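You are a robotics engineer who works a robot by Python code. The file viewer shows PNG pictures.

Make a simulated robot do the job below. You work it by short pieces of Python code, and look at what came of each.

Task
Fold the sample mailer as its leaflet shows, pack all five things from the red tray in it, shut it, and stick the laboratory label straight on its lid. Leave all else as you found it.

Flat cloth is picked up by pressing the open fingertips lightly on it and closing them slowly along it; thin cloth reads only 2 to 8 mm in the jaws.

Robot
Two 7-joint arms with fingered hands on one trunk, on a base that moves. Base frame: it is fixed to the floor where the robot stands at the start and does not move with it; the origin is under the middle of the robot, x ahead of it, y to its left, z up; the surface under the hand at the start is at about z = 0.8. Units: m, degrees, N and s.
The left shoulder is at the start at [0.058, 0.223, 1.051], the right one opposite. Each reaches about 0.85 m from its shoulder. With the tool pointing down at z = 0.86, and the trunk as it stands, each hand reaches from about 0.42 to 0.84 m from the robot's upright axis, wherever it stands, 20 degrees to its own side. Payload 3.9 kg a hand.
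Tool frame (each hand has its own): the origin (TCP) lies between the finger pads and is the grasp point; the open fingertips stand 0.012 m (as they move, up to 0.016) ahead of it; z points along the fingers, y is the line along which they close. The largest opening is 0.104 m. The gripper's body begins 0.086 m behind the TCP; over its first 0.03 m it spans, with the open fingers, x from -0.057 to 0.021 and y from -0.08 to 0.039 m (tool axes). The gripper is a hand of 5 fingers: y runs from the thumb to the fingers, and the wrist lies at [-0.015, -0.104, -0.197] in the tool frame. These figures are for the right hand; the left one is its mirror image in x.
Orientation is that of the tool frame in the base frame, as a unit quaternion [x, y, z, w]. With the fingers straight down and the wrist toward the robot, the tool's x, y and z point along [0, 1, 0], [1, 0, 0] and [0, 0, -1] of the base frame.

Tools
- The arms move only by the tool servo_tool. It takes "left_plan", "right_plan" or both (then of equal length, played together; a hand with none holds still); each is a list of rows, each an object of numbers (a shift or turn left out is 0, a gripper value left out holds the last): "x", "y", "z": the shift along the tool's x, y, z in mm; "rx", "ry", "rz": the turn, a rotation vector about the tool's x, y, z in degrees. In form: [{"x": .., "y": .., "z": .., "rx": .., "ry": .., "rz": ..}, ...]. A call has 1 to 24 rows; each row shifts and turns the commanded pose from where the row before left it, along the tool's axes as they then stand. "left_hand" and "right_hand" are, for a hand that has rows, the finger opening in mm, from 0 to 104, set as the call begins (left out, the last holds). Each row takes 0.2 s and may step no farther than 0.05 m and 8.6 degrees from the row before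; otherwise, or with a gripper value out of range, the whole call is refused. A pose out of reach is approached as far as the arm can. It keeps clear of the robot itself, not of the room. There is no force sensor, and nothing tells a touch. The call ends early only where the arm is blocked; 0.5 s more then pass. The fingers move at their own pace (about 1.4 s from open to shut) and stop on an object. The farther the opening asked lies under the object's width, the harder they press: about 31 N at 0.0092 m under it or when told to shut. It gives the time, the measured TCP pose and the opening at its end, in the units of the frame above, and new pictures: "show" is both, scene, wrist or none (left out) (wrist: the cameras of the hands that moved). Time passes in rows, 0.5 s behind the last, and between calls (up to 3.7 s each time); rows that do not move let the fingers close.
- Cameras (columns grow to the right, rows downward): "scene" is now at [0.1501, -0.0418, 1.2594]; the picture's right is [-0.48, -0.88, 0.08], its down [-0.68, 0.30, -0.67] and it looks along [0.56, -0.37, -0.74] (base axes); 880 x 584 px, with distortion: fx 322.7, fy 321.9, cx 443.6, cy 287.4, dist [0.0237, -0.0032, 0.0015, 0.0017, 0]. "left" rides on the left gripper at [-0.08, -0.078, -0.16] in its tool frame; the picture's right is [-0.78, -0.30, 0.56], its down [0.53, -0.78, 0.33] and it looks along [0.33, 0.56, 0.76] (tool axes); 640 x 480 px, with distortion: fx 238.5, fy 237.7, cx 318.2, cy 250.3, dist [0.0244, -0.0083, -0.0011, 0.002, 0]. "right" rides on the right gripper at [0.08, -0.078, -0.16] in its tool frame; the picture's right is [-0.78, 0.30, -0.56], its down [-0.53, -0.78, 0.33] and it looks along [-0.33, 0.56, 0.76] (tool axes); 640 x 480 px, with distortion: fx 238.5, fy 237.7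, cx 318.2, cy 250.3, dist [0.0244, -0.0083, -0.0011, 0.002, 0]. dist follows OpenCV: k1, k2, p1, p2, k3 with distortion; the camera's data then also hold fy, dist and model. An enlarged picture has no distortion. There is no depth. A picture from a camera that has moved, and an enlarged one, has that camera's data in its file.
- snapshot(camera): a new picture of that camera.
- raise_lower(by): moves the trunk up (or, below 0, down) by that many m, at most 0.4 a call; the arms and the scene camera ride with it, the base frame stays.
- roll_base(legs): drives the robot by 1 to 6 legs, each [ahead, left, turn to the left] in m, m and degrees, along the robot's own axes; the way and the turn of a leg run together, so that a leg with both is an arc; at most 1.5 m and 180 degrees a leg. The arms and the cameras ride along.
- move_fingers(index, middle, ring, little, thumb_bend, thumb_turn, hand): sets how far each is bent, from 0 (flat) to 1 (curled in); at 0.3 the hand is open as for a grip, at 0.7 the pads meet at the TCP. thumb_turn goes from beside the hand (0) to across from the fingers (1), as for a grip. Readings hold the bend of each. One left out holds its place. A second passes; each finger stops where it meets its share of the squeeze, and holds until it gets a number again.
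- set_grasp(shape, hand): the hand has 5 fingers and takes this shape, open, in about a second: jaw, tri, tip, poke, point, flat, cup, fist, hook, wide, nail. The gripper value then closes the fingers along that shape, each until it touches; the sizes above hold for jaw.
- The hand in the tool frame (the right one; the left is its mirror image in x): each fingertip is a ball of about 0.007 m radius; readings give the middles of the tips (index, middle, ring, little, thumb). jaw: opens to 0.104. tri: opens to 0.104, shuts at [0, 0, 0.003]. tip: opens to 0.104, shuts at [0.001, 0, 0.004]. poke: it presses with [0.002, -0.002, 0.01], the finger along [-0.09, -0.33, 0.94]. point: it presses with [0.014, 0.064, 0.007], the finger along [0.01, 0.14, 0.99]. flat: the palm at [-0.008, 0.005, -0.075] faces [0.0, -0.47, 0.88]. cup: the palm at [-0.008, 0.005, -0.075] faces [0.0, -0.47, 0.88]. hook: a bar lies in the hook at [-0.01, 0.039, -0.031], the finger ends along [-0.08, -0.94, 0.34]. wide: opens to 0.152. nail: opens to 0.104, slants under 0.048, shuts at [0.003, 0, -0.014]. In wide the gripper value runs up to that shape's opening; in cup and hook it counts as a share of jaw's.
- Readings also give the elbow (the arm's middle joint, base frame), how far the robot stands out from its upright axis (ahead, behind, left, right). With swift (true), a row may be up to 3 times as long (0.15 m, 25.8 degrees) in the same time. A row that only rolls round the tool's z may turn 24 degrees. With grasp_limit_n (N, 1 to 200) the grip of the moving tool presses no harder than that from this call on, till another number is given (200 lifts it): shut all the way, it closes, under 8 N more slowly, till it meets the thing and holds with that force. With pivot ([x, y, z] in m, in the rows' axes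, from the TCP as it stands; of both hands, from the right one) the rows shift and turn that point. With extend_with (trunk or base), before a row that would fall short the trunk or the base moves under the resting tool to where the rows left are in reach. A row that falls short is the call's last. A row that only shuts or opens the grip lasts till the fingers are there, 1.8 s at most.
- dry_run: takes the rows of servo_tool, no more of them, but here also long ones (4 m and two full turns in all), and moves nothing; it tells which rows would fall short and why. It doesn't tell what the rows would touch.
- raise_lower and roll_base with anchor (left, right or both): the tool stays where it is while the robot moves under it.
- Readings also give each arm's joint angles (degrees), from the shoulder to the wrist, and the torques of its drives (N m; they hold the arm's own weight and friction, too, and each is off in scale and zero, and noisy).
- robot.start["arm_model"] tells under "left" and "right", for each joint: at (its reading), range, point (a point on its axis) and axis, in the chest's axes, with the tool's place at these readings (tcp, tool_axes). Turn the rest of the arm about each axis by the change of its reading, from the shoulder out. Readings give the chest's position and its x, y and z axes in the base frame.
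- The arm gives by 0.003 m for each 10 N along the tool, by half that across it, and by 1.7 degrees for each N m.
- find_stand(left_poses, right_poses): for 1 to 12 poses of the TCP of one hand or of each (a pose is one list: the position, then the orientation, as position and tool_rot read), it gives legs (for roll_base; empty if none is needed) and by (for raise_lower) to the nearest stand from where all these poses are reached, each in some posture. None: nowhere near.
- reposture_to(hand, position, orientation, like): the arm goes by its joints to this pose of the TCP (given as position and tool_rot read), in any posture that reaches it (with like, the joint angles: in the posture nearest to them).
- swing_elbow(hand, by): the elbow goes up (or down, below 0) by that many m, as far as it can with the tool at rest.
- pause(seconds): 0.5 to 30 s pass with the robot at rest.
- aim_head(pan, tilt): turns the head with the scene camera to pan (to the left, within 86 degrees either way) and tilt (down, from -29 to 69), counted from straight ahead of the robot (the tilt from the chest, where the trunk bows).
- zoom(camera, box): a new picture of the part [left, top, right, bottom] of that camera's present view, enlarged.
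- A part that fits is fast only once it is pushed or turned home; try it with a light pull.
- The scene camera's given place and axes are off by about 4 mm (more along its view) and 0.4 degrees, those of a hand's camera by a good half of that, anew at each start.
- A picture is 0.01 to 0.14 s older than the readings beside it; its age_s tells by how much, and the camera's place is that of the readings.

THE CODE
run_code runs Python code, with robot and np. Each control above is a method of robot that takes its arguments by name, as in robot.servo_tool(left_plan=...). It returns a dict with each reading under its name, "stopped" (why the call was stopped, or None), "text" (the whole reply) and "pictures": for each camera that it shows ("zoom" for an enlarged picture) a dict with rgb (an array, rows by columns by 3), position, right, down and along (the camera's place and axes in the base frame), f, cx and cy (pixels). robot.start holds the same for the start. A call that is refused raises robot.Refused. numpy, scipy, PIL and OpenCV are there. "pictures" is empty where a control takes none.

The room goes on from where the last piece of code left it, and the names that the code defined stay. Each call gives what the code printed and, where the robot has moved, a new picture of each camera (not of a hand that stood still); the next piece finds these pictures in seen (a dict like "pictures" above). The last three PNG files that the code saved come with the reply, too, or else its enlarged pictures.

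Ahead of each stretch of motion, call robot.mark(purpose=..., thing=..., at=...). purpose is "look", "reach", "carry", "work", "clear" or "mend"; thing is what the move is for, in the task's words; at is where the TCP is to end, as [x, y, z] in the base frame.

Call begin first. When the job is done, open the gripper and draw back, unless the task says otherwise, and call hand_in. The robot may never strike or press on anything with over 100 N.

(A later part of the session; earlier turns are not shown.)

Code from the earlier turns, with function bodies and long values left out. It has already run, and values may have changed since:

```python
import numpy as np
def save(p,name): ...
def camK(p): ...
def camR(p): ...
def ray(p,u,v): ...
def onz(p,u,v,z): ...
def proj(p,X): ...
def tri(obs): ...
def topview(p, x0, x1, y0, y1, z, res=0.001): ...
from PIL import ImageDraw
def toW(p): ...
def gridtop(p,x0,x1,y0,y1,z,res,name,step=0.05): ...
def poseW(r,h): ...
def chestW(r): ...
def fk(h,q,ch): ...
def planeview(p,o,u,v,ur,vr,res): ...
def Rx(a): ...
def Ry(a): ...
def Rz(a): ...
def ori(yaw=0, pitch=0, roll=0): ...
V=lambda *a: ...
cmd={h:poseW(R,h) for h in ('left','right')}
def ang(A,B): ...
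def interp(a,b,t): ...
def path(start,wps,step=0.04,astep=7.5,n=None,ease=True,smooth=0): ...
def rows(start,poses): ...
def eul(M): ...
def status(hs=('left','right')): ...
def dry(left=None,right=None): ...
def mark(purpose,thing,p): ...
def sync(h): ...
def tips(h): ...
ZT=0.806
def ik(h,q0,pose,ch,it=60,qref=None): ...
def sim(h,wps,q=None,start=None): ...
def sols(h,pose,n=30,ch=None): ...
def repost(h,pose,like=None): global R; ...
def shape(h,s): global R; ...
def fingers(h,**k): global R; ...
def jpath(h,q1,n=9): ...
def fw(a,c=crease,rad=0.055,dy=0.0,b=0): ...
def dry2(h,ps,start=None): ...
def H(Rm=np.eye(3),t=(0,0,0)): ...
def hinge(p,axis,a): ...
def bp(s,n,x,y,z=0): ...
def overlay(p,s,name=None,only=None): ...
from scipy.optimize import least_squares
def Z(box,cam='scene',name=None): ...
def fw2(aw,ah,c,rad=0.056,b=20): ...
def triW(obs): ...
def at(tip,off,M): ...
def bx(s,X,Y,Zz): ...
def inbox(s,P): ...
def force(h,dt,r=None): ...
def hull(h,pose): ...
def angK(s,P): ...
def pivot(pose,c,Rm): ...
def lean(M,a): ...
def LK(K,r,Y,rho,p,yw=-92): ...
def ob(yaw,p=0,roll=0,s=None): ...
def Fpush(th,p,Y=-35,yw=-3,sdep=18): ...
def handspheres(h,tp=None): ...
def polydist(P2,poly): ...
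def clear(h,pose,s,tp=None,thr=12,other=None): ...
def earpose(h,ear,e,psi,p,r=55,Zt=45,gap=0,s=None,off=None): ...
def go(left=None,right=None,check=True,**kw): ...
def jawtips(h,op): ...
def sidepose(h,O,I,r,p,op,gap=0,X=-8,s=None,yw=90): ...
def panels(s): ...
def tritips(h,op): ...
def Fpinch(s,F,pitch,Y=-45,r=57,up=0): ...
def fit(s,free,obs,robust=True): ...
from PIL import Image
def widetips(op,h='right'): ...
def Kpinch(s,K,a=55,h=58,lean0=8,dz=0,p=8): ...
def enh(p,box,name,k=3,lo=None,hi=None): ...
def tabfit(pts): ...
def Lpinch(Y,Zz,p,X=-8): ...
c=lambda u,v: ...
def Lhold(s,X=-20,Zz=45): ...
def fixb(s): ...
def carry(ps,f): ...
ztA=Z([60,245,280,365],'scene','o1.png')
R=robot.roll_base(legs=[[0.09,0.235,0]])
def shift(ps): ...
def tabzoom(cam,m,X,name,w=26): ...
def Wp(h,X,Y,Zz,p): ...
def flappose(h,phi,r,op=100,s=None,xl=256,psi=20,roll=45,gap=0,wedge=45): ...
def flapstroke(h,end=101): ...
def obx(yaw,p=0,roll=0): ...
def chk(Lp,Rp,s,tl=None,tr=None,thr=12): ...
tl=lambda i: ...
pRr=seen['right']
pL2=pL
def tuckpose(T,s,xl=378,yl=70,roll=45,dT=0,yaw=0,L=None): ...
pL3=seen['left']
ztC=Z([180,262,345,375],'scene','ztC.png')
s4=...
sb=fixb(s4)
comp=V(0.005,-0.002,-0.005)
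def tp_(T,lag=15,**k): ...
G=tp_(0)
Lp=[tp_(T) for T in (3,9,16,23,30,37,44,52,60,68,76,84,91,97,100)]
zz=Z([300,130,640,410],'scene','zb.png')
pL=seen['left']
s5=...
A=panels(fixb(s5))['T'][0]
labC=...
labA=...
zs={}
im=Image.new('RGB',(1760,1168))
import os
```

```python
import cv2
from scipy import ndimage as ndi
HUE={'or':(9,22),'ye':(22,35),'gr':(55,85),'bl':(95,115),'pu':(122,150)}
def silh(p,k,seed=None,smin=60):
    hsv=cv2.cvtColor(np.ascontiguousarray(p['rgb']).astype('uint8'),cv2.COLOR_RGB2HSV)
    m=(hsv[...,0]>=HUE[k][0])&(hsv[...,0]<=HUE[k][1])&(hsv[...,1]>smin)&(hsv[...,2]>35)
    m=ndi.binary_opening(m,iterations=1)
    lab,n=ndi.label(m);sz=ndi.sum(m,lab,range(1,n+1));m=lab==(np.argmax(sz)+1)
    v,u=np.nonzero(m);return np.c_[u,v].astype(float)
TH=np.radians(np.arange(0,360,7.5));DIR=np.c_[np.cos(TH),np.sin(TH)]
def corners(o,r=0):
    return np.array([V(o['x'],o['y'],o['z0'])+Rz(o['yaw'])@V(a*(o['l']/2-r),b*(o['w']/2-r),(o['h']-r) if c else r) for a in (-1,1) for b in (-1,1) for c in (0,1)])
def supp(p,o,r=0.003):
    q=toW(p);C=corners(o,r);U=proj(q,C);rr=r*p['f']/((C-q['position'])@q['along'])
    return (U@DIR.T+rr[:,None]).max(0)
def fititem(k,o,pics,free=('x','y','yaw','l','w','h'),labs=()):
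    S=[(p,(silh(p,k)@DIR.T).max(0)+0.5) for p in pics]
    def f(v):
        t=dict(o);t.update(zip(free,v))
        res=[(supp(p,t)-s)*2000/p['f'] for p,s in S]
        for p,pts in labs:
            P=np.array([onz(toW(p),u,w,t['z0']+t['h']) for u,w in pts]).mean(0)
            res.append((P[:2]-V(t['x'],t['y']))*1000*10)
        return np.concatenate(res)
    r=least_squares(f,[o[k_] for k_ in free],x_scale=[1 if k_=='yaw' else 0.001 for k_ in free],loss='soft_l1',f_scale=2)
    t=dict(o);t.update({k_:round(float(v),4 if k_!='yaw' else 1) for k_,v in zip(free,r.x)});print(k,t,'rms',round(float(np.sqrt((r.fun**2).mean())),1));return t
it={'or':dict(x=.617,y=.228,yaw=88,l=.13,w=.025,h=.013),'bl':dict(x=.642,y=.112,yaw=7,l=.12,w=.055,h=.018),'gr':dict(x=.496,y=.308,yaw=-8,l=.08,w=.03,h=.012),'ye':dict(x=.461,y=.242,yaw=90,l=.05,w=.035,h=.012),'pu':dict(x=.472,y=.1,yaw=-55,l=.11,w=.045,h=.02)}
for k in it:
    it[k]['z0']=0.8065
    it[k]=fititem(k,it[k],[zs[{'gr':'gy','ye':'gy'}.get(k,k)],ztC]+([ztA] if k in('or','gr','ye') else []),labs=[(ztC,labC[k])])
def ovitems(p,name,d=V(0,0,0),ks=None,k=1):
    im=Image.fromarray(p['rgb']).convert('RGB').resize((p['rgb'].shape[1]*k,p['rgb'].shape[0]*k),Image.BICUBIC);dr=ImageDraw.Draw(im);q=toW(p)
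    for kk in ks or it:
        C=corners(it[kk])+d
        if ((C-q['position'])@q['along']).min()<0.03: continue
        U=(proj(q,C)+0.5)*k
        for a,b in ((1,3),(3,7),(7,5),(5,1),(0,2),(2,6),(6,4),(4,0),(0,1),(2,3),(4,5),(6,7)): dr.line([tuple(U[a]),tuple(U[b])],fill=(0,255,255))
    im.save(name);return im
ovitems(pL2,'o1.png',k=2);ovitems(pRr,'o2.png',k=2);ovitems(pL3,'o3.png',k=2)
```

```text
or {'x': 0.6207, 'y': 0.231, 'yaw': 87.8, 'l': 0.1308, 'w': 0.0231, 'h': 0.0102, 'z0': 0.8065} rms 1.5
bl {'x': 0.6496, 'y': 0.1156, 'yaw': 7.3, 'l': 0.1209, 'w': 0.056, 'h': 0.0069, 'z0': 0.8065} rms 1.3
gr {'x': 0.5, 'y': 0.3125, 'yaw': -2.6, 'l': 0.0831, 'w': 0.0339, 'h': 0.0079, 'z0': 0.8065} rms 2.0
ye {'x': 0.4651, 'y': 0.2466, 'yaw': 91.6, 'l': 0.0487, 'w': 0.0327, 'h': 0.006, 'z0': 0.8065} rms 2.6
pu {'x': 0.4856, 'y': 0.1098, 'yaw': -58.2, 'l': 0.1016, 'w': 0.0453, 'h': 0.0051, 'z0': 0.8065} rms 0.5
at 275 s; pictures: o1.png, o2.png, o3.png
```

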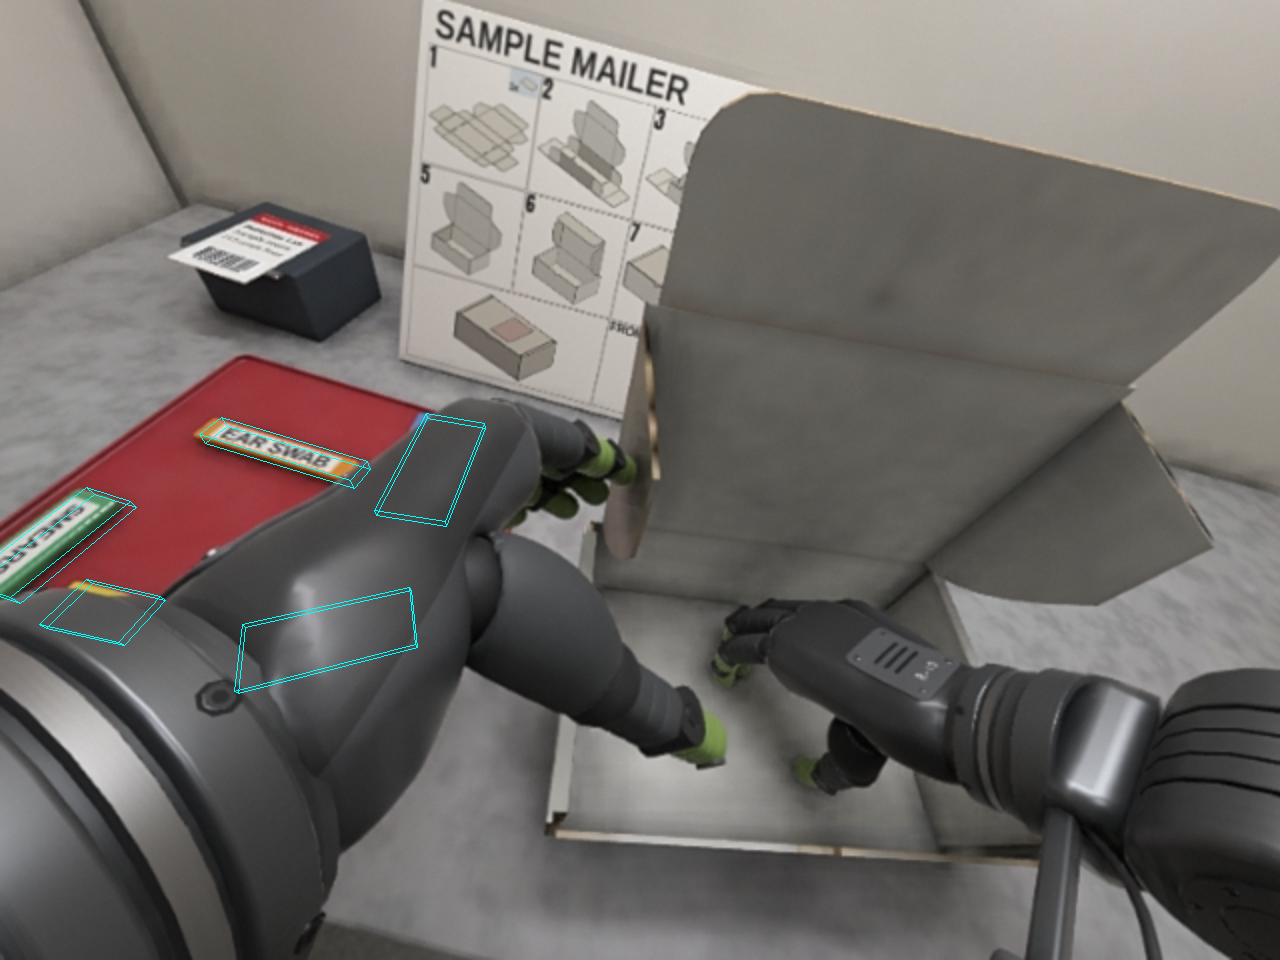

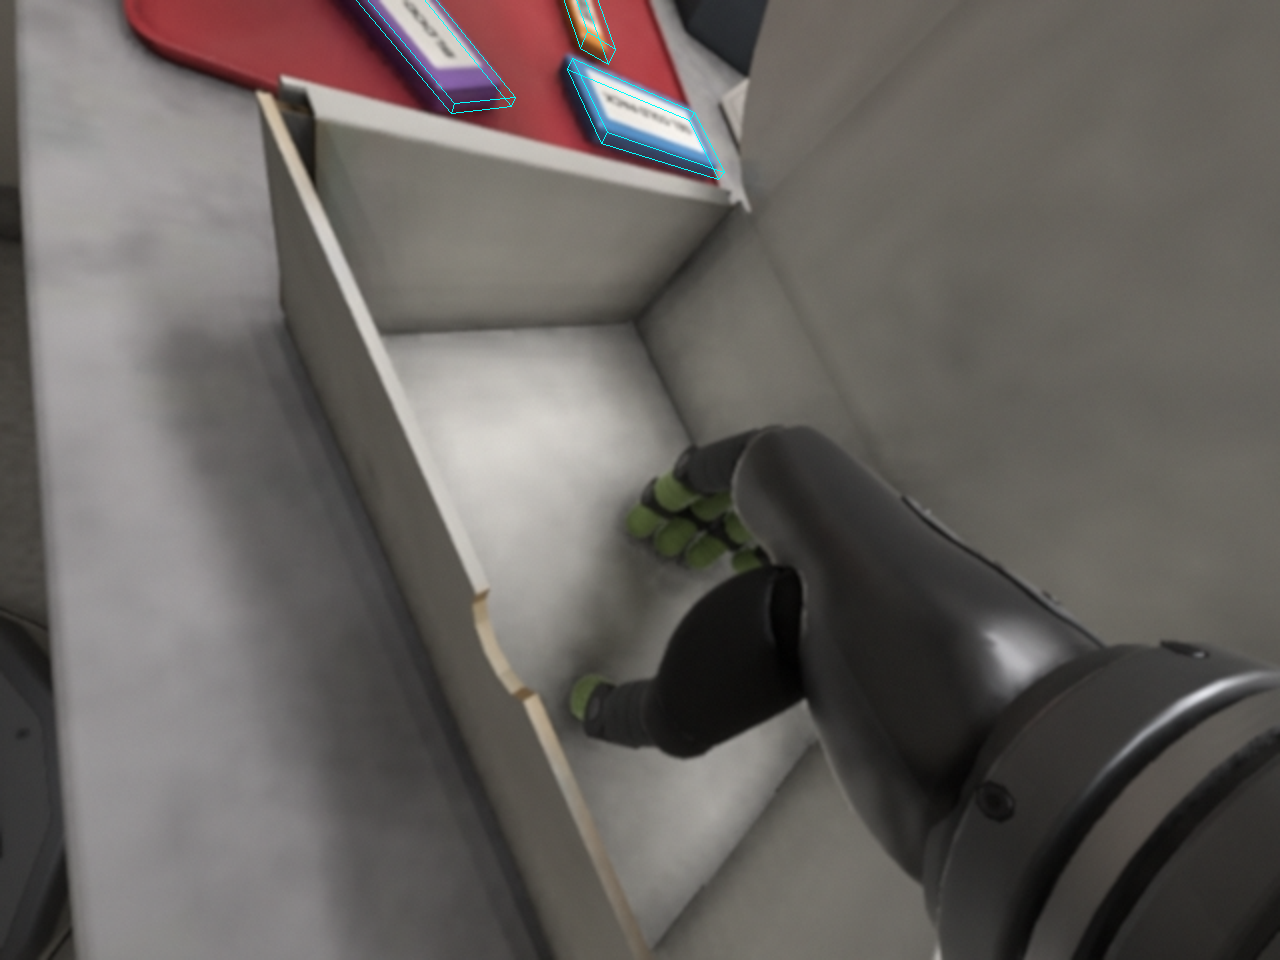

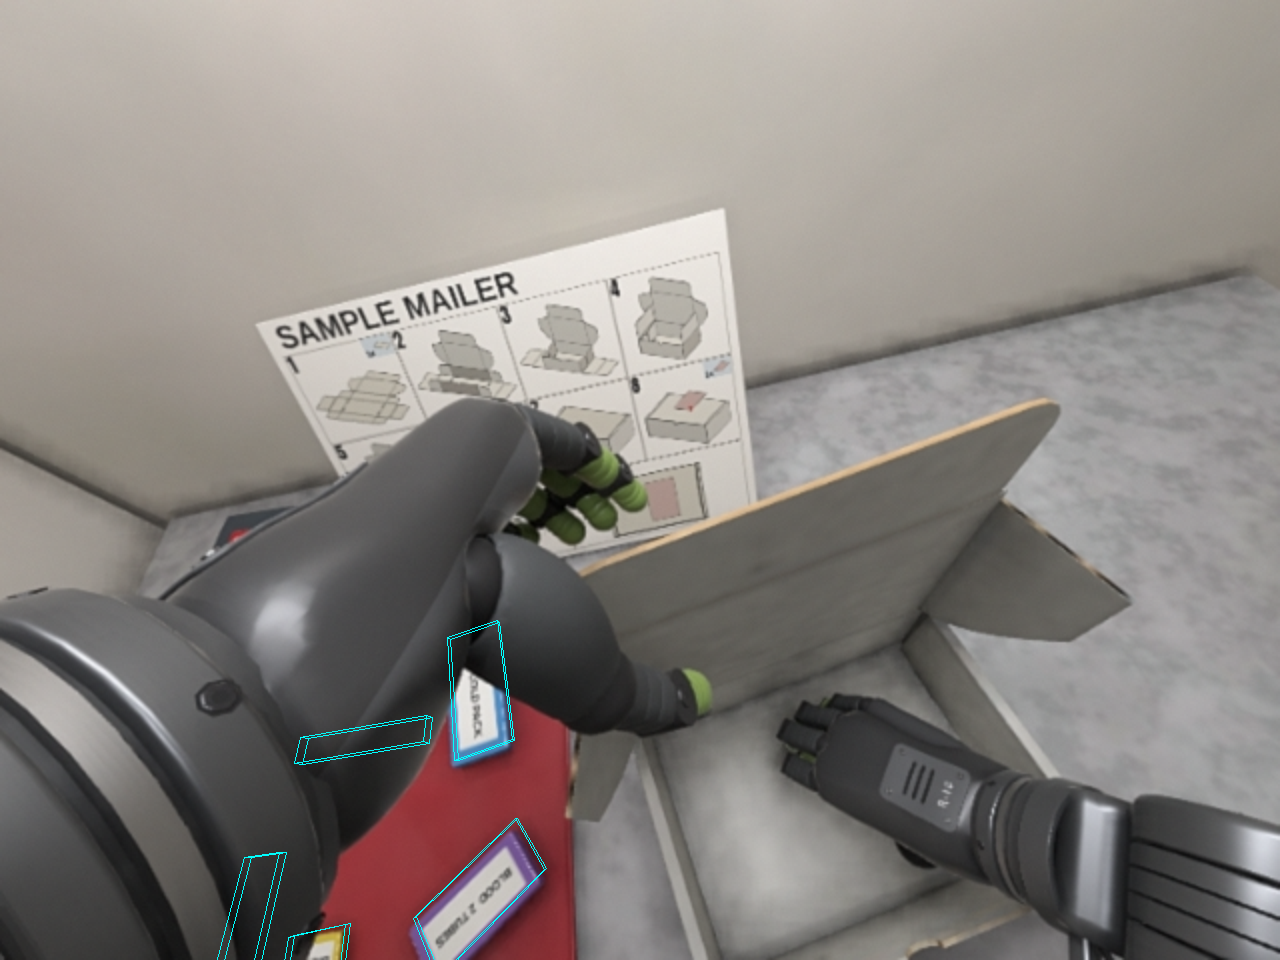

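```python
hp={'bl':('bl',(280,504),(300,541)),'pu':('pu',(200,495),(223,530)),'or':('or',(86,298),(105,327)),'gr':('gy',(123,438),(143,464)),'ye':('gy',(429,476),(447,500))}
for k,(z,a,b) in hp.items():
    q=toW(zs[z]);B=onz(q,*b,0.8065)
    hs=np.arange(0.005,0.03,0.0005);d=[np.linalg.norm(proj(q,B+V(0,0,h))[0]-V(*a)) for h in hs];print(k,hs[np.argmin(d)].round(4),round(min(d),1))
# purple label corners seen by the hand cameras
print(triW([(ztC,708,352),(pL3,503/2-.5,846/2-.5)]),triW([(ztC,731,401),(pL3,526/2-.5,885/2-.5)]),triW([(ztC,521,443),(pL3,424/2-.5,927/2-.5)]))
print(triW([(ztC,708,352),(pRr,484/2-.5,63/2-.5)]),triW([(ztC,731,401),(pRr,440/2-.5,69/2-.5)]))
print(triW([(pL3,503/2-.5,846/2-.5),(pRr,484/2-.5,63/2-.5)]),triW([(pL3,526/2-.5,885/2-.5),(pRr,440/2-.5,69/2-.5)]))
print('blue',triW([(ztC,644,220),(pL3,460/2-.5,749/2-.5)]),triW([(ztC,725,210),(pL3,499/2-.5,737/2-.5)]))
for k in it:
    for z in (0.818,0.822,0.826): print(k,z,np.round(np.array([onz(toW(ztC),u,v,z) for u,v in labC[k]]).mean(0),4),end=' | ')
    print()
```

```text
bl 0.0115 1.3
pu 0.012 1.7
or 0.0085 1.7
gr 0.008 5.5
ye 0.008 3.9
(array([0.5138, 0.0818, 0.822 ]), array([3.4, 3.4])) (array([0.4859, 0.0643, 0.8231]), array([1.7, 1.7])) (array([0.4719, 0.1492, 0.8201]), array([1., 1.]))
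(array([0.512 , 0.0782, 0.8214]), array([1.2, 1.2])) (array([0.4877, 0.0641, 0.8184]), array([0.9, 0.9]))
(array([0.5144, 0.0875, 0.8159]), array([0.7, 0.7])) (array([0.4868, 0.0678, 0.8165]), array([1.5, 1.5]))
blue (array([0.5931, 0.1259, 0.821 ]), array([1.2, 1.2])) (array([0.5963, 0.0884, 0.8217]), array([1., 1.]))
or 0.818 [0.6193 0.2291 0.818 ] | or 0.822 [0.6156 0.2264 0.822 ] | or 0.826 [0.612  0.2236 0.826 ] | 
bl 0.818 [0.6449 0.1135 0.818 ] | bl 0.822 [0.6411 0.1116 0.822 ] | bl 0.826 [0.6373 0.1096 0.826 ] | 
gr 0.818 [0.4972 0.3091 0.818 ] | gr 0.822 [0.4943 0.3059 0.822 ] | gr 0.826 [0.4915 0.3026 0.826 ] | 
ye 0.818 [0.4609 0.2415 0.818 ] | ye 0.822 [0.4583 0.2387 0.822 ] | ye 0.826 [0.4557 0.2359 0.826 ] | 
pu 0.818 [0.4813 0.1067 0.818 ] | pu 0.822 [0.4785 0.1048 0.822 ] | pu 0.826 [0.4758 0.1029 0.826 ] |
at 275 s; pictures: none, as the robot has not moved
```

```python
it={'or':dict(x=.618,y=.232,yaw=87.8,l=.130,w=.022,h=.012),'bl':dict(x=.642,y=.116,yaw=7.3,l=.119,w=.055,h=.015),'gr':dict(x=.497,y=.313,yaw=-2.6,l=.082,w=.032,h=.0115),'ye':dict(x=.461,y=.246,yaw=91.6,l=.048,w=.032,h=.011),'pu':dict(x=.479,y=.109,yaw=-58.2,l=.099,w=.044,h=.015)}
for k in it: it[k]['z0']=0.8065
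NM={'or':'ear swab pack','bl':'gel cold pack','gr':'smears pack','ye':'biopsy pack','pu':'blood tubes pack'}
def offs(h,Rm,piv,e):
    p,M=cmd[h];cmd[h]=(Rm@(p-piv)+piv+e,Rm@M)
offs('left',Rz(-0.3)@Rx(-1.1),V(0.55,-0.05,1.0),V(-0.0053,0.0012,0.0022))
offs('right',np.eye(3),V(0,0,0),V(-0.004,0,0.0015))
sb=fixb(s5);sb.update(K=88,L=0,T=63,fl=64,fr=65)
for nm,X,Y,Zz,p,ro,op in (('or',42,-35,13,15,0,36),('or',42,-35,13,20,0,36),('or',36,-35,13,10,0,36),('gr',-8,54,13,0,0,94),('gr',-4,50,13,0,0,94),('ye',-6,50,24,0,0,46),('bl',-16,-42,13,0,12,68),('bl',-12,-42,13,0,12,68),('pu',-14,-42,28,0,0,58)):
    ps=(bx(sb,X,Y,Zz),obx(0,p,ro));print(nm,X,Y,p,clear('left',ps,sb,jawtips('left',op),thr=20))
Go=(V(.618,.2275,.8185),ori(-2.2,0,0))
Lw=[(bx(sb,5,82,254),Rz(sb['yaw'])@Ry(-80)@ori(0,0,-24)),(bx(sb,-25,125,248),Rz(sb['yaw'])@Ry(-62)@ori(0,0,-20)),(V(0.49,0.07,1.0),ori(-3,35,-8)),(V(0.585,0.2,0.905),ori(-2.2,6,0)),(Go[0]+V(0,0,0.04),Go[1])]
sim('left',Lw+[Go])
Rw=[(bx(sb,-16,-18,50),obx(38,0,0)),(bx(sb,-35,-45,112),obx(34,0,4)),(bx(sb,-55,-130,150),obx(20,0,22)),(bx(sb,-35,-215,185),obx(0,0,40))]
sim('right',Rw)
Lp=[cmd['left']]*2+path(cmd['left'],Lw[:1],n=4,ease=False)+path(Lw[0],Lw[1:],smooth=1)
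Rp=[cmd['right']]*5+path(cmd['right'],Rw,smooth=1)
print(len(Lp),len(Rp))
chk(Lp,Rp,sb,jawtips('left',70),None)
```

```text
or 42 -35 15 base:th -5, K:mid -2, L:mid 11, table:th -2
or 42 -35 20 base:th -7, F:flange 15, K:mid 2, L:mid 14, table:th -4
or 36 -35 10 base:th -3, K:mid 1, L:mid 14, table:th 1
gr -8 54 0 base:mid 1, F:th 13, eKl:lit 17, Sl:lit 15, Il:lit 15, table:mid 4
gr -4 50 0 base:mid 1, F:th 17, Sl:palm 18, Il:palm 18, table:mid 4
ye -6 50 0 base:mid 12, Sl:lit 19, Il:lit 19, table:mid 15
bl -16 -42 0 base:idx -1, F:th 17, table:idx 3
bl -12 -42 0 base:idx -1, table:idx 3
pu -14 -42 0 base:mid 15, table:mid 19
[ 0.506 -0.097  1.06 ] [-15.3  80.8  -4.1] q [ 19  28 -44 112 -86 -37 111] err 0 0 elb [0.1  0.19 0.94] wr [ 0.3  -0.03  0.99]
[ 0.47  -0.059  1.054] [-9.4 63.5 -9.2] q [ 16  35 -41 129 -45 -48  80] err 0 0 elb [0.08 0.22 0.95] wr [ 0.25 -0.01  1.05]
[0.49 0.07 1.  ] [-3. 35. -8.] q [ 26  61 -38 126   5 -50  71] err 0 0 elb [0.08 0.33 1.06] wr [0.29 0.11 1.1 ]
[0.585 0.2   0.905] [-2.2  6.   0. ] q [ 54  54 -55  80  54 -49  23] err 0 0 elb [0.17 0.3  1.1 ] wr [0.46 0.22 1.09]
[0.618 0.228 0.858] [-2.2 -0.   0. ] q [ 59  44 -57  56  63 -48   6] err 0 0 elb [0.21 0.26 1.09] wr [0.51 0.25 1.06]
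[0.618 0.228 0.818] [-2.2 -0.   0. ] q [ 56  41 -57  51  63 -43   3] err 0 0 elb [0.22 0.25 1.07] wr [0.51 0.25 1.02]
[ 0.5   -0.199  0.856] [46.4 -0.   0. ] q [ 60  27 -74  89  54 -54  14] err 0 0 elb [ 0.26 -0.53  1.06] wr [ 0.44 -0.28  1.05]
[ 0.485 -0.228  0.918] [42.4 -0.   4. ] q [ 63  34 -69  98  60 -60  19] err 0 0 elb [ 0.26 -0.57  1.09] wr [ 0.43 -0.32  1.11]
[ 0.478 -0.315  0.956] [28.4  0.  22. ] q [ 58  50 -59 101  79 -56  21] err 0 0 elb [ 0.2  -0.64  1.1 ] wr [ 0.43 -0.44  1.13]
[ 0.51  -0.397  0.991] [ 8.4 -0.  40. ] q [ 52  60 -51  95  94 -47  26] err 0 0 elb [ 0.15 -0.67  1.11] wr [ 0.43 -0.55  1.13]
20 16
0 L [ 38  75 230] T:idx -8, OTHER cam-cam 29 | R [-13 -15  -2] base:ring -6, table:mid -11
1 L [ 38  75 230] T:idx -8, OTHER cam-cam 29 | R [-13 -15  -2] base:ring -6, table:mid -11
2 L [ 30  77 236] T:idx -5, OTHER cam-cam 33 | R [-13 -15  -2] base:ring -6, table:mid -11
3 L [ 21  78 242] T:idx -1, OTHER cam-cam 40 | R [-13 -15  -2] base:ring -6, table:mid -11
4 L [ 13  80 248] T:mid 3 | R [-13 -15  -2] base:ring -6, table:mid -11
5 L [  5  82 254] T:mid 9 | R [-15 -17  24] base:mid 11
6 L [ -3  93 252] T:mid 9 | R [-20 -24  56] 
7 L [-13 108 250]  | R [-28 -37  89] 
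8 L [-20 128 245]  | R [-37 -58 114] 
9 L [-15 156 234]  | R [-44 -83 129] 
10 L [ -6 188 221]  | R [ -50 -110  141] fr:lit 12
11 L [  5 220 207]  | R [ -51 -135  152] 
12 L [ 18 249 191]  | R [ -48 -159  162] 
13 L [ 38 275 173]  | R [ -43 -182  171] 
14 L [ 62 298 154]  | R [ -38 -202  179] 
15 L [ 85 322 134]  | R [ -35 -215  185] 
16 L [108 345 114]  | R [ -35 -215  185] 
17 L [131 365  92]  | R [ -35 -215  185] 
18 L [150 379  69]  | R [ -35 -215  185] 
19 L [163 387  52]  | R [ -35 -215  185]
at 275 s; pictures: none, as the robot has not moved
```

```python
Gg=(V(.497,.3105,.8185),ori(-2.6,0,0))
Lw=[(bx(sb,0,82,256),Rz(sb['yaw'])@Ry(-79)@ori(0,0,-24)),(bx(sb,-28,128,250),Rz(sb['yaw'])@Ry(-62)@ori(0,0,-20)),(V(0.47,0.09,1.0),ori(-3,35,-8)),(V(0.495,0.275,0.905),ori(-2.6,6,0)),(Gg[0]+V(0,0,0.035),Gg[1])]
sim('left',Lw[2:]+[Gg],start=Lw[1],q=[16,35,-41,129,-45,-48,80])
Rw=[(bx(sb,-16,-18,50),obx(38,0,0)),(bx(sb,-38,-45,112),obx(34,0,4)),(bx(sb,-62,-130,150),obx(18,0,22)),(bx(sb,-40,-200,185),obx(-8,0,40))]
Lp=[cmd['left']]*3+path(cmd['left'],Lw[:1],n=3,ease=False)+path(Lw[0],Lw[1:],smooth=1)
Rp=[cmd['right']]*5+path(cmd['right'],Rw,smooth=1)
print(len(Lp),len(Rp))
chk(Lp,Rp,sb,jawtips('left',100),None)
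```

```text
[0.47 0.09 1.  ] [-3. 35. -8.] q [ 20  67 -34 129   4 -47  75] err 0 0 elb [0.06 0.34 1.09] wr [0.27 0.13 1.1 ]
[0.495 0.275 0.905] [-2.6  6.   0. ] q [ 41  73 -50  93  63 -41  19] err 0 0 elb [0.08 0.36 1.14] wr [0.37 0.3  1.09]
[0.497 0.31  0.854] [-2.6 -0.   0. ] q [ 42  68 -52  79  72 -42   5] err 0 0 elb [0.1  0.34 1.12] wr [0.39 0.33 1.05]
[0.497 0.31  0.818] [-2.6 -0.   0. ] q [ 40  65 -53  75  71 -38   4] err 0 0 elb [0.1  0.34 1.1 ] wr [0.39 0.33 1.02]
21 17
0 L [ 38  75 230] T:idx -3, OTHER cam-cam 29 | R [-13 -15  -2] base:ring -6, table:mid -11
1 L [ 38  75 230] T:idx -3, OTHER cam-cam 29 | R [-13 -15  -2] base:ring -6, table:mid -11
2 L [ 38  75 230] T:idx -3, OTHER cam-cam 29 | R [-13 -15  -2] base:ring -6, table:mid -11
3 L [ 25  77 238] T:ring 7, OTHER cam-cam 36 | R [-13 -15  -2] base:ring -6, table:mid -11
4 L [ 13  80 247]  | R [-13 -15  -2] base:ring -6, table:mid -11
5 L [  0  82 256]  | R [-15 -17  23] base:mid 11
6 L [ -7  94 254]  | R [-20 -23  56] 
7 L [-17 111 252]  | R [-30 -36  88] 
8 L [-24 134 247]  | R [-40 -55 112] 
9 L [-22 164 236]  | R [-48 -79 127] 
10 L [-16 198 223]  | R [ -55 -104  138] 
11 L [-10 233 209]  | R [ -59 -127  149] 
12 L [ -4 266 195]  | R [ -57 -145  158] 
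13 L [  5 299 180]  | R [ -52 -161  166] 
14 L [ 14 331 163]  | R [ -47 -177  174] 
15 L [ 23 363 146]  | R [ -43 -191  180] 
16 L [ 32 395 129]  | R [ -40 -200  185] 
17 L [ 41 426 111]  | R [ -40 -200  185] 
18 L [ 48 454  89]  | R [ -40 -200  185] 
19 L [ 53 474  66]  | R [ -40 -200  185] 
20 L [ 56 486  48]  | R [ -40 -200  185]
at 275 s; pictures: none, as the robot has not moved
```

```python
mark('reach',NM['gr'],Lp[-1][0])
go(left=Lp,right=Rp,lh=104,show='both')
zz=Z([300,130,640,410],'scene','zb.png')
ovitems(seen['left'],'o1.png',k=2)
```

```text
left p [0.4982 0.3115 0.8539] ypr [-2.6  0.5  0.2] err mm [1.2 1.  0.4] deg 0.6 open 0.095 jaw q [42.4, 68.3, -53.1, 79.4, 71.7, -40.6, 6.1] elb [0.1  0.34 1.12]
right p [ 0.5035 -0.3842  0.9931] ypr [ 1.1  0.7 39.9] err mm [ 0.8 -1.7  2.1] deg 0.6 open 0.0613 wide q [49.6, 61.8, -50.7, 104.0, 79.0, -43.5, 46.0] elb [ 0.14 -0.68  1.11]
at 286 s; pictures: scene, right, left, zb.png, o1.png
```

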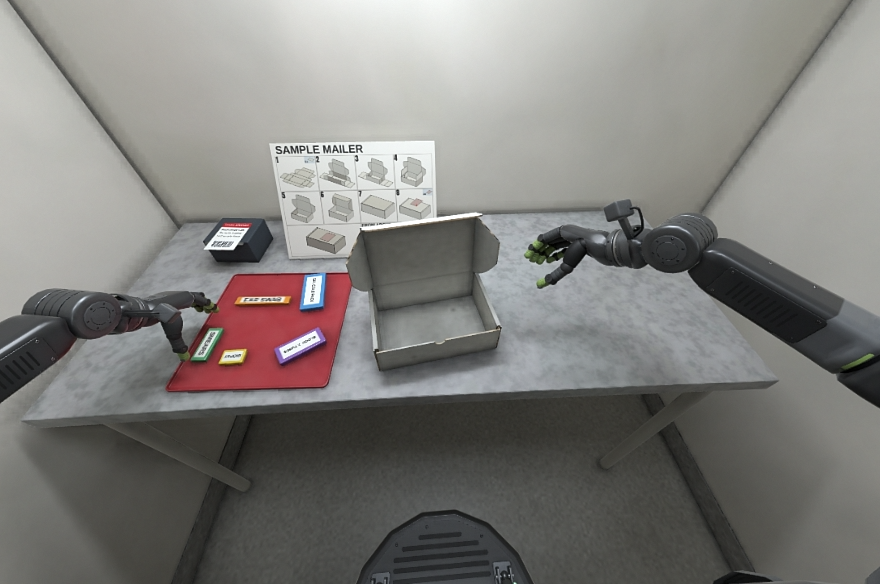

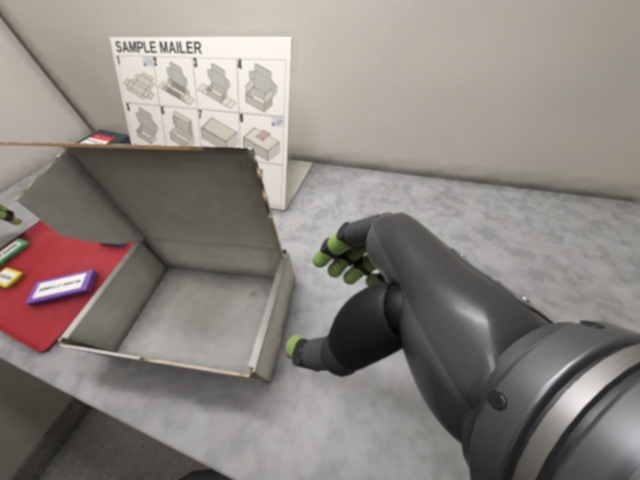

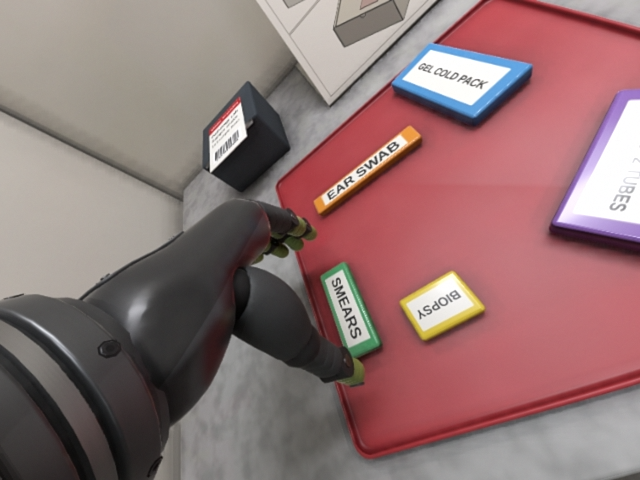

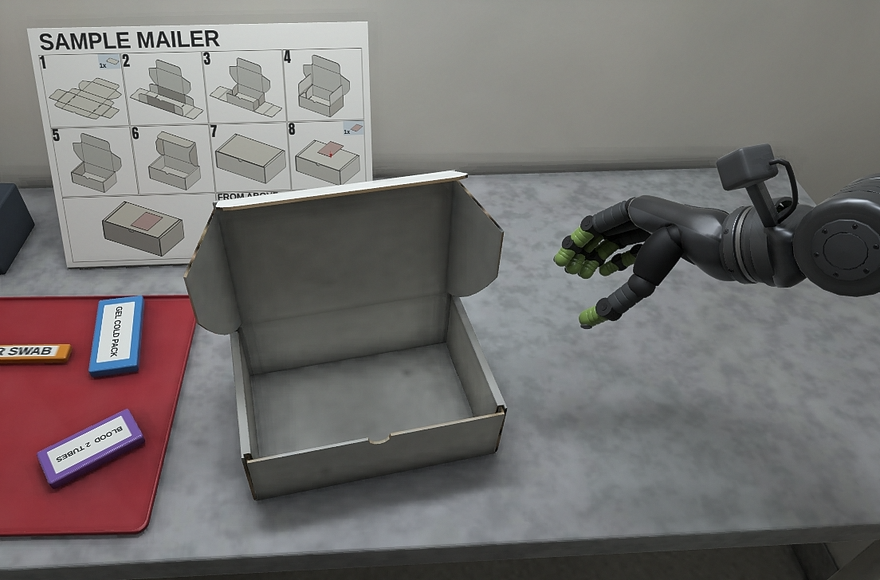

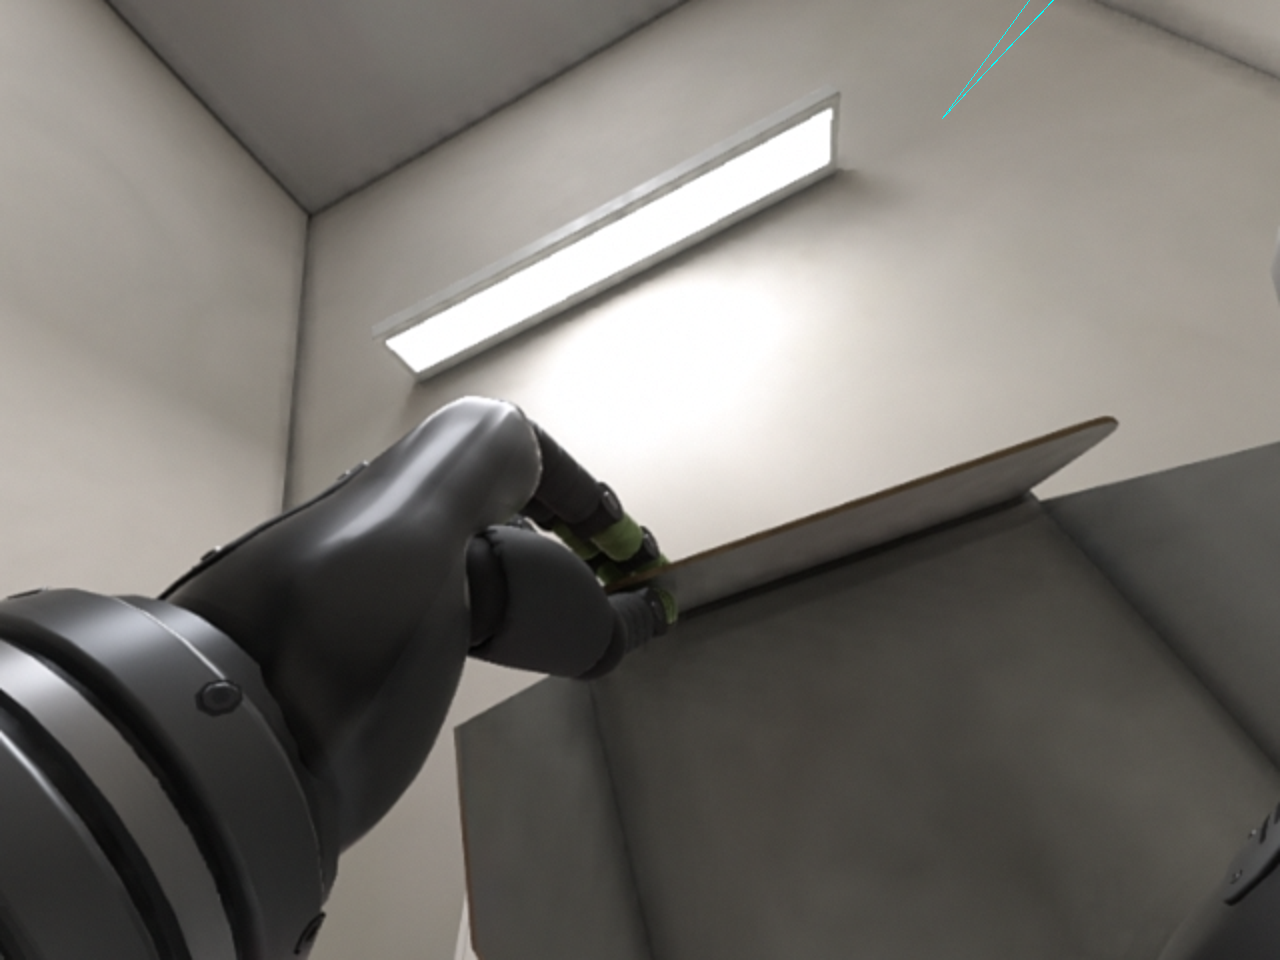

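```python
pL4=seen['left'];pR4=seen['right'];zb4=zz
print(R['left_fingertips'],R['left_bend'])
zg=Z([300,240,500,390],'left','zg.png')
zo=Z([300,20,560,215],'left','zo.png')
ovitems(pL4,'o1.png',k=2)
zlabL=Z([190,70,310,200],'left')
```

```text
[[-0.0061, 0.0589, 0.0017], [0.0109, 0.0591, 0.0039], [0.0268, 0.0598, 0.0002], [0.0427, 0.0556, -0.0187], [-0.0017, -0.0599, 0.0013]] [0.31, 0.3, 0.3, 0.31, 0.34, 0.97]
at 289 s; pictures: zg.png, zo.png, o1.png
```

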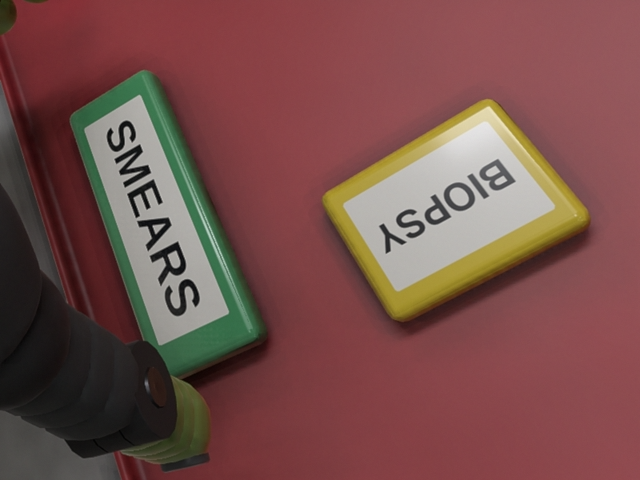

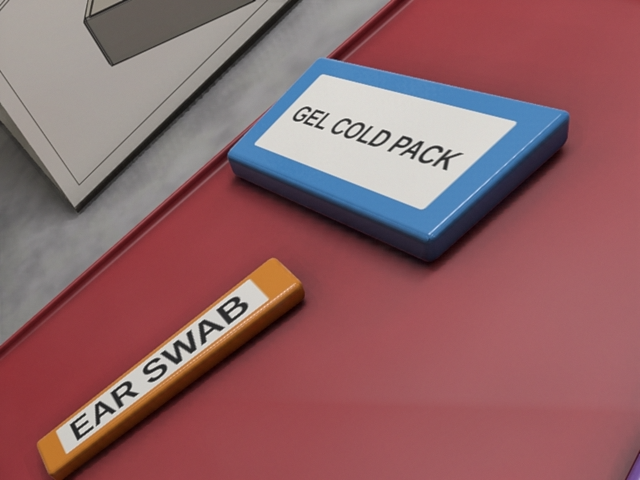

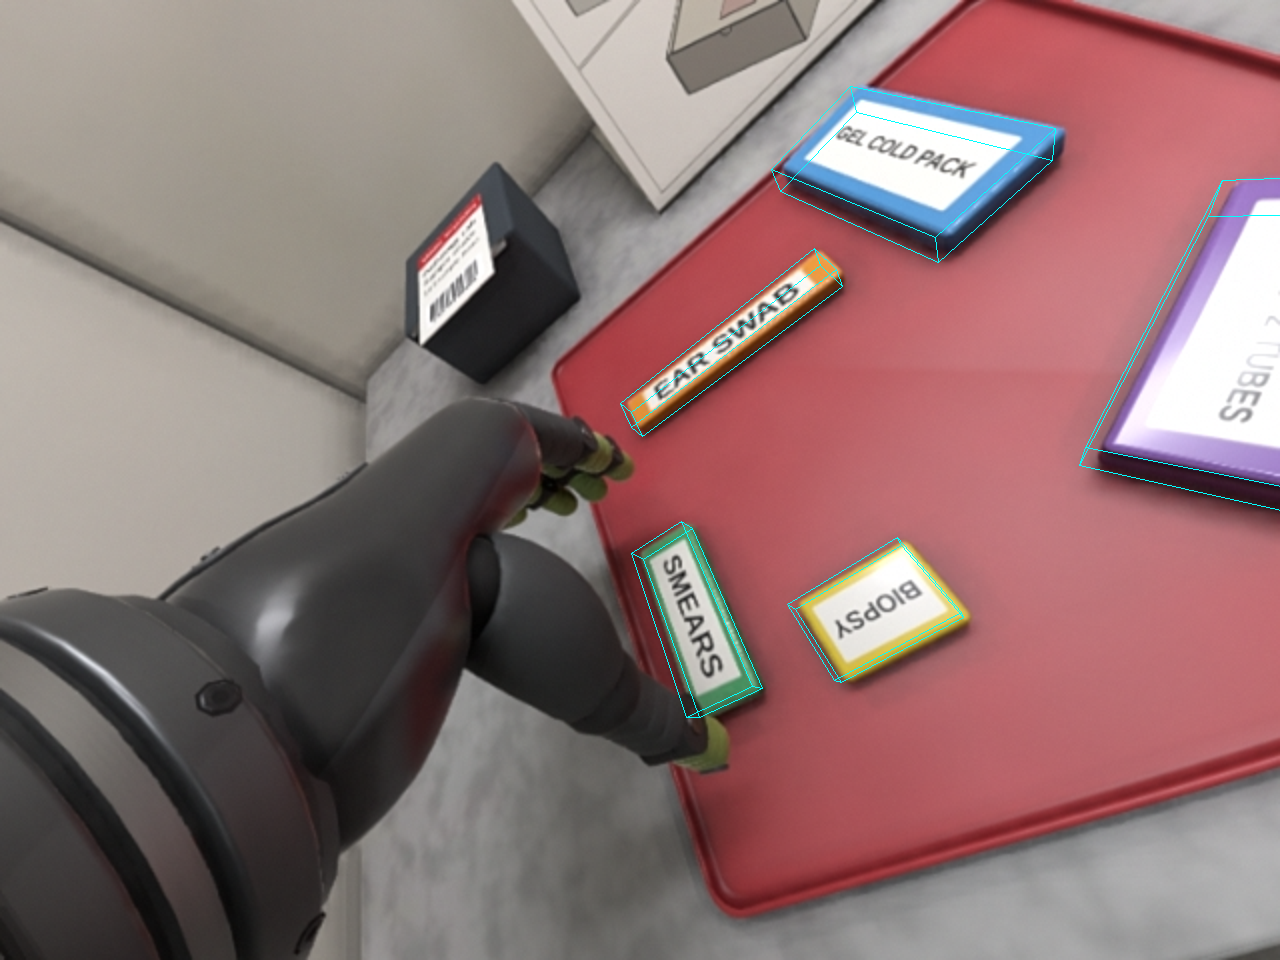

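```python
labH={'gr':(zg,[(84,128),(141,95),(229,313),(160,345)]),'ye':(zg,[(343,205),(485,121),(555,207),(397,292)]),'or':(zo,[(56,431),(250,279),(269,300),(68,453)]),'bl':(zo,[(254,145),(322,74),(517,122),(423,209)])}
for k,(p,pts) in labH.items():
    T_=[triW([(ztC,*a),(p,*b)]) for a,b in zip(labC[k],pts)]
    P=np.array([t[0] for t in T_]);print(k,'tri',P.mean(0).round(4),[t[1][0] for t in T_])
    P=np.array([onz(toW(p),u,v,it[k]['z0']+it[k]['h']) for u,v in pts]);d=(P[1]-P[0]+P[2]-P[3]);e=(P[0]-P[3]+P[1]-P[2])
    print('   plane',P.mean(0).round(4),np.degrees(np.arctan2(d[1],d[0])).round(1),np.degrees(np.arctan2(e[1],e[0])).round(1),(np.linalg.norm(d)/2).round(4),(np.linalg.norm(e)/2).round(4))
```

```text
gr tri [0.4955 0.3088 0.819 ] [np.float64(1.0), np.float64(1.6), np.float64(1.1), np.float64(0.9)]
   plane [0.4946 0.3097 0.818 ] -94.0 -3.3 0.0214 0.0669
ye tri [0.4603 0.2428 0.817 ] [np.float64(1.6), np.float64(1.4), np.float64(1.1), np.float64(1.5)]
   plane [0.459  0.2436 0.8175] -89.1 0.7 0.0378 0.0227
or tri [0.6197 0.2299 0.8155] [np.float64(1.6), np.float64(1.4), np.float64(1.2), np.float64(1.3)]
   plane [0.6146 0.2297 0.8185] -92.5 -1.6 0.1028 0.0163
bl tri [0.6412 0.1119 0.8203] [np.float64(1.0), np.float64(1.0), np.float64(1.0), np.float64(1.3)]
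   plane [0.6382 0.113  0.8215] -82.5 7.1 0.0372 0.095
at 289 s; pictures: none, as the robot has not moved
```

```python
it['gr'].update(x=.4948,y=.3095,yaw=-3.3);it['ye'].update(x=.4593,y=.2435,yaw=90.8);it['or'].update(x=.617,y=.230,yaw=88,h=.011);it['bl'].update(x=.640,y=.1125);it['pu'].update(x=.478,y=.106)
offs('left',Ry(-0.4),cmd['left'][0],V(0.001,0.001,0.0003))
offs('right',Ry(-0.4),cmd['right'][0],V(0.0008,-0.001,0.0015))
Gg=(V(.4948,.307,.8158),ori(-3.3,0,0))
mark('reach',NM['gr'],Gg[0])
go(left=[(interp(cmd['left'],Gg,f)) for f in (0.35,0.7,0.92,1)])
go(left=[Gg]*5,lh=70,grasp_limit_n=15,show='wrist')
print(R['left_fingertips'],np.round(tips('left'),4))
```

```text
left p [0.4956 0.3064 0.8152] ypr [-3.   0.2  0. ] err mm [ 0.8 -0.6 -0.6] deg 0.3 open 0.095 jaw q [39.7, 65.5, -53.9, 76.0, 71.2, -36.8, 4.5] elb [0.1  0.34 1.11]
left p [0.4964 0.3064 0.8164] ypr [-3.   0.3  0.1] err mm [ 1.6 -0.6  0.6] deg 0.4 open 0.0786 jaw q [39.7, 65.5, -53.9, 76.0, 71.2, -36.8, 4.4] elb [0.1  0.34 1.11]
[[-0.0066, 0.0469, 0.0032], [0.011, 0.0493, 0.0041], [0.0275, 0.0417, -0.0002], [0.0423, 0.0439, -0.0133], [-0.0001, -0.0466, 0.0029]] [[0.5429 0.2973 0.8135]
 [0.5462 0.3147 0.8126]
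 [0.5395 0.3316 0.8169]
 [0.5424 0.3463 0.83  ]
 [0.4499 0.3087 0.8132]]
at 292 s; pictures: scene, left
```

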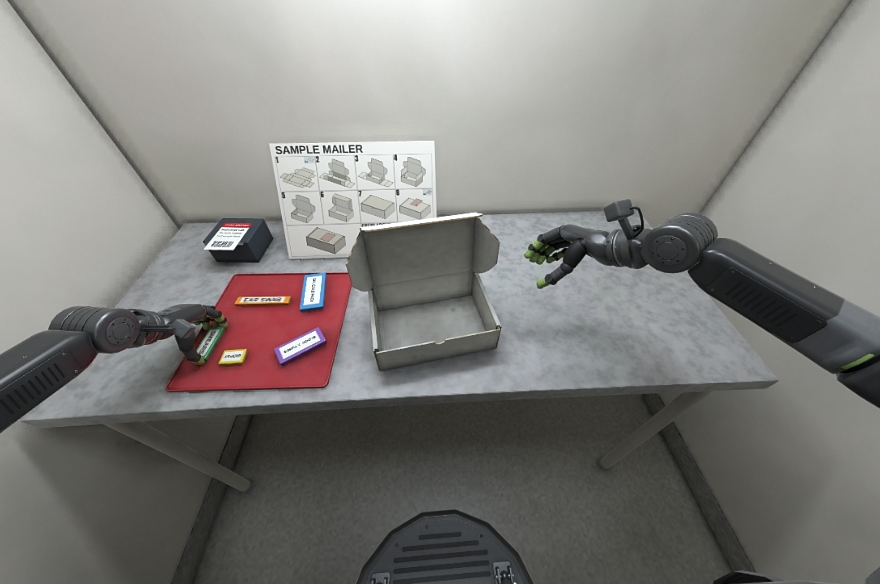

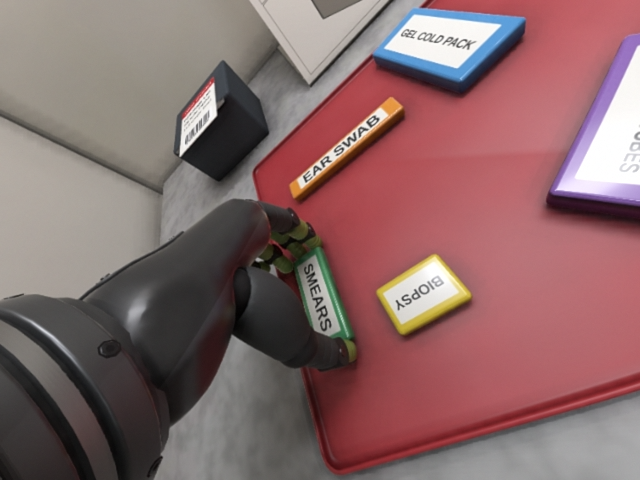

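```python
def carry(X,Y,Zz,yaw=0,p=0,roll=0,Xc=-52,Zc=112,up=0.035,via=None):
    c=cmd['left'];Mt=obx(yaw,p,roll)
    A=(c[0]+V(0,0,up),c[1])
    Bp=bx(sb,Xc,175,Zc)
    d=np.linalg.norm(Bp[:2]-c[0][:2])
    mid=(c[0]*0.55+Bp*0.45);mid[2]=ZT+(Zc-18)/1000
    W=[A]+(via or [(mid,interp((mid,c[1]),(mid,Mt),0.5)[1])])+[(Bp,Mt),(bx(sb,(Xc+X)/2-8,max(Y,40)+25,Zc),Mt),(bx(sb,X-4,Y+2,Zc-14),Mt),(bx(sb,X,Y,Zz+18),Mt)]
    P=[(c[0]+V(0,0,0.008),c[1])];P+=path(P[0],W,step=0.036,ease=False,smooth=1)
    return P+[(bx(sb,X,Y,Zz+6),Mt),(bx(sb,X,Y,Zz),Mt)]
def itemclear(k,G,P,s):
    C=(corners(it[k])-G[0])@G[1];out=[]
    E=np.vstack([np.linspace(C[a],C[b],6) for a,b in ((0,2),(2,6),(6,4),(4,0))])
    for i,ps in enumerate(P):
        X=(ps[0]+E@ps[1].T)*1000;best=(99,'')
        for n,(A,pts) in panels(s).items():
            if n.startswith('slot') or n=='base': continue
            Lc=(X-A[:3,3])@A[:3,:3];d=np.hypot(polydist(Lc[:,:2],pts[:,:2]),Lc[:,2]).min()
            if d<best[0]: best=(round(d),n)
        if best[0]<20: out.append((i,)+best)
    return out
Lp=carry(-6,50,11)
for i,ps in enumerate(Lp): print(i,inbox(sb,ps[0])[0].round(),clear('left',ps,sb,thr=15,other=poseW(R,'right')))
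print(itemclear('gr',Gg,Lp,sb))
```

```text
0 [ 53. 483.  18.] table:mid 8
1 [ 48. 470.  43.] 
2 [ 39. 444.  59.] 
3 [ 28. 412.  70.] 
4 [ 18. 380.  82.] 
5 [  7. 347.  91.] 
6 [ -5. 314.  97.] 
7 [-16. 281. 101.] 
8 [-28. 247. 104.] 
9 [-39. 214. 108.] 
10 [-47. 180. 111.] 
11 [-47. 145. 112.] fl:mid 8
12 [-42. 110. 112.] fl:ring 13
13 [-32.  78. 109.] 
14 [-17.  58.  94.] 
15 [-8. 51. 64.] 
16 [-6. 50. 29.] 
17 [-6. 50. 17.] base:mid 5, table:mid 8
18 [-6. 50. 11.] base:mid -1, table:mid 2
[]
at 292 s; pictures: none, as the robot has not moved
```

```python
Lp=carry(-6,50,11,Xc=-66)
print([(i,clear('left',ps,sb,thr=15)) for i,ps in enumerate(Lp) if clear('left',ps,sb,thr=15)],itemclear('gr',Gg,Lp,sb))
mark('carry',NM['gr'],Lp[-1][0])
go(left=Lp,show='both')
zz=Z([300,130,640,410],'scene','zb.png')
```

```text
[(0, 'table:mid 8'), (18, 'base:mid 5, table:mid 8'), (19, 'base:mid -1, table:mid 2')] []
left p [ 0.5001 -0.1292  0.8158] ypr [8.3 0.1 0.2] err mm [ 0.2  1.  -1.2] deg 0.3 open 0.0781 jaw q [49.0, 18.4, -69.1, 90.5, 15.2, -82.1, 72.1] elb [0.24 0.13 1.01]
at 297 s; pictures: scene, left, zb.png
```

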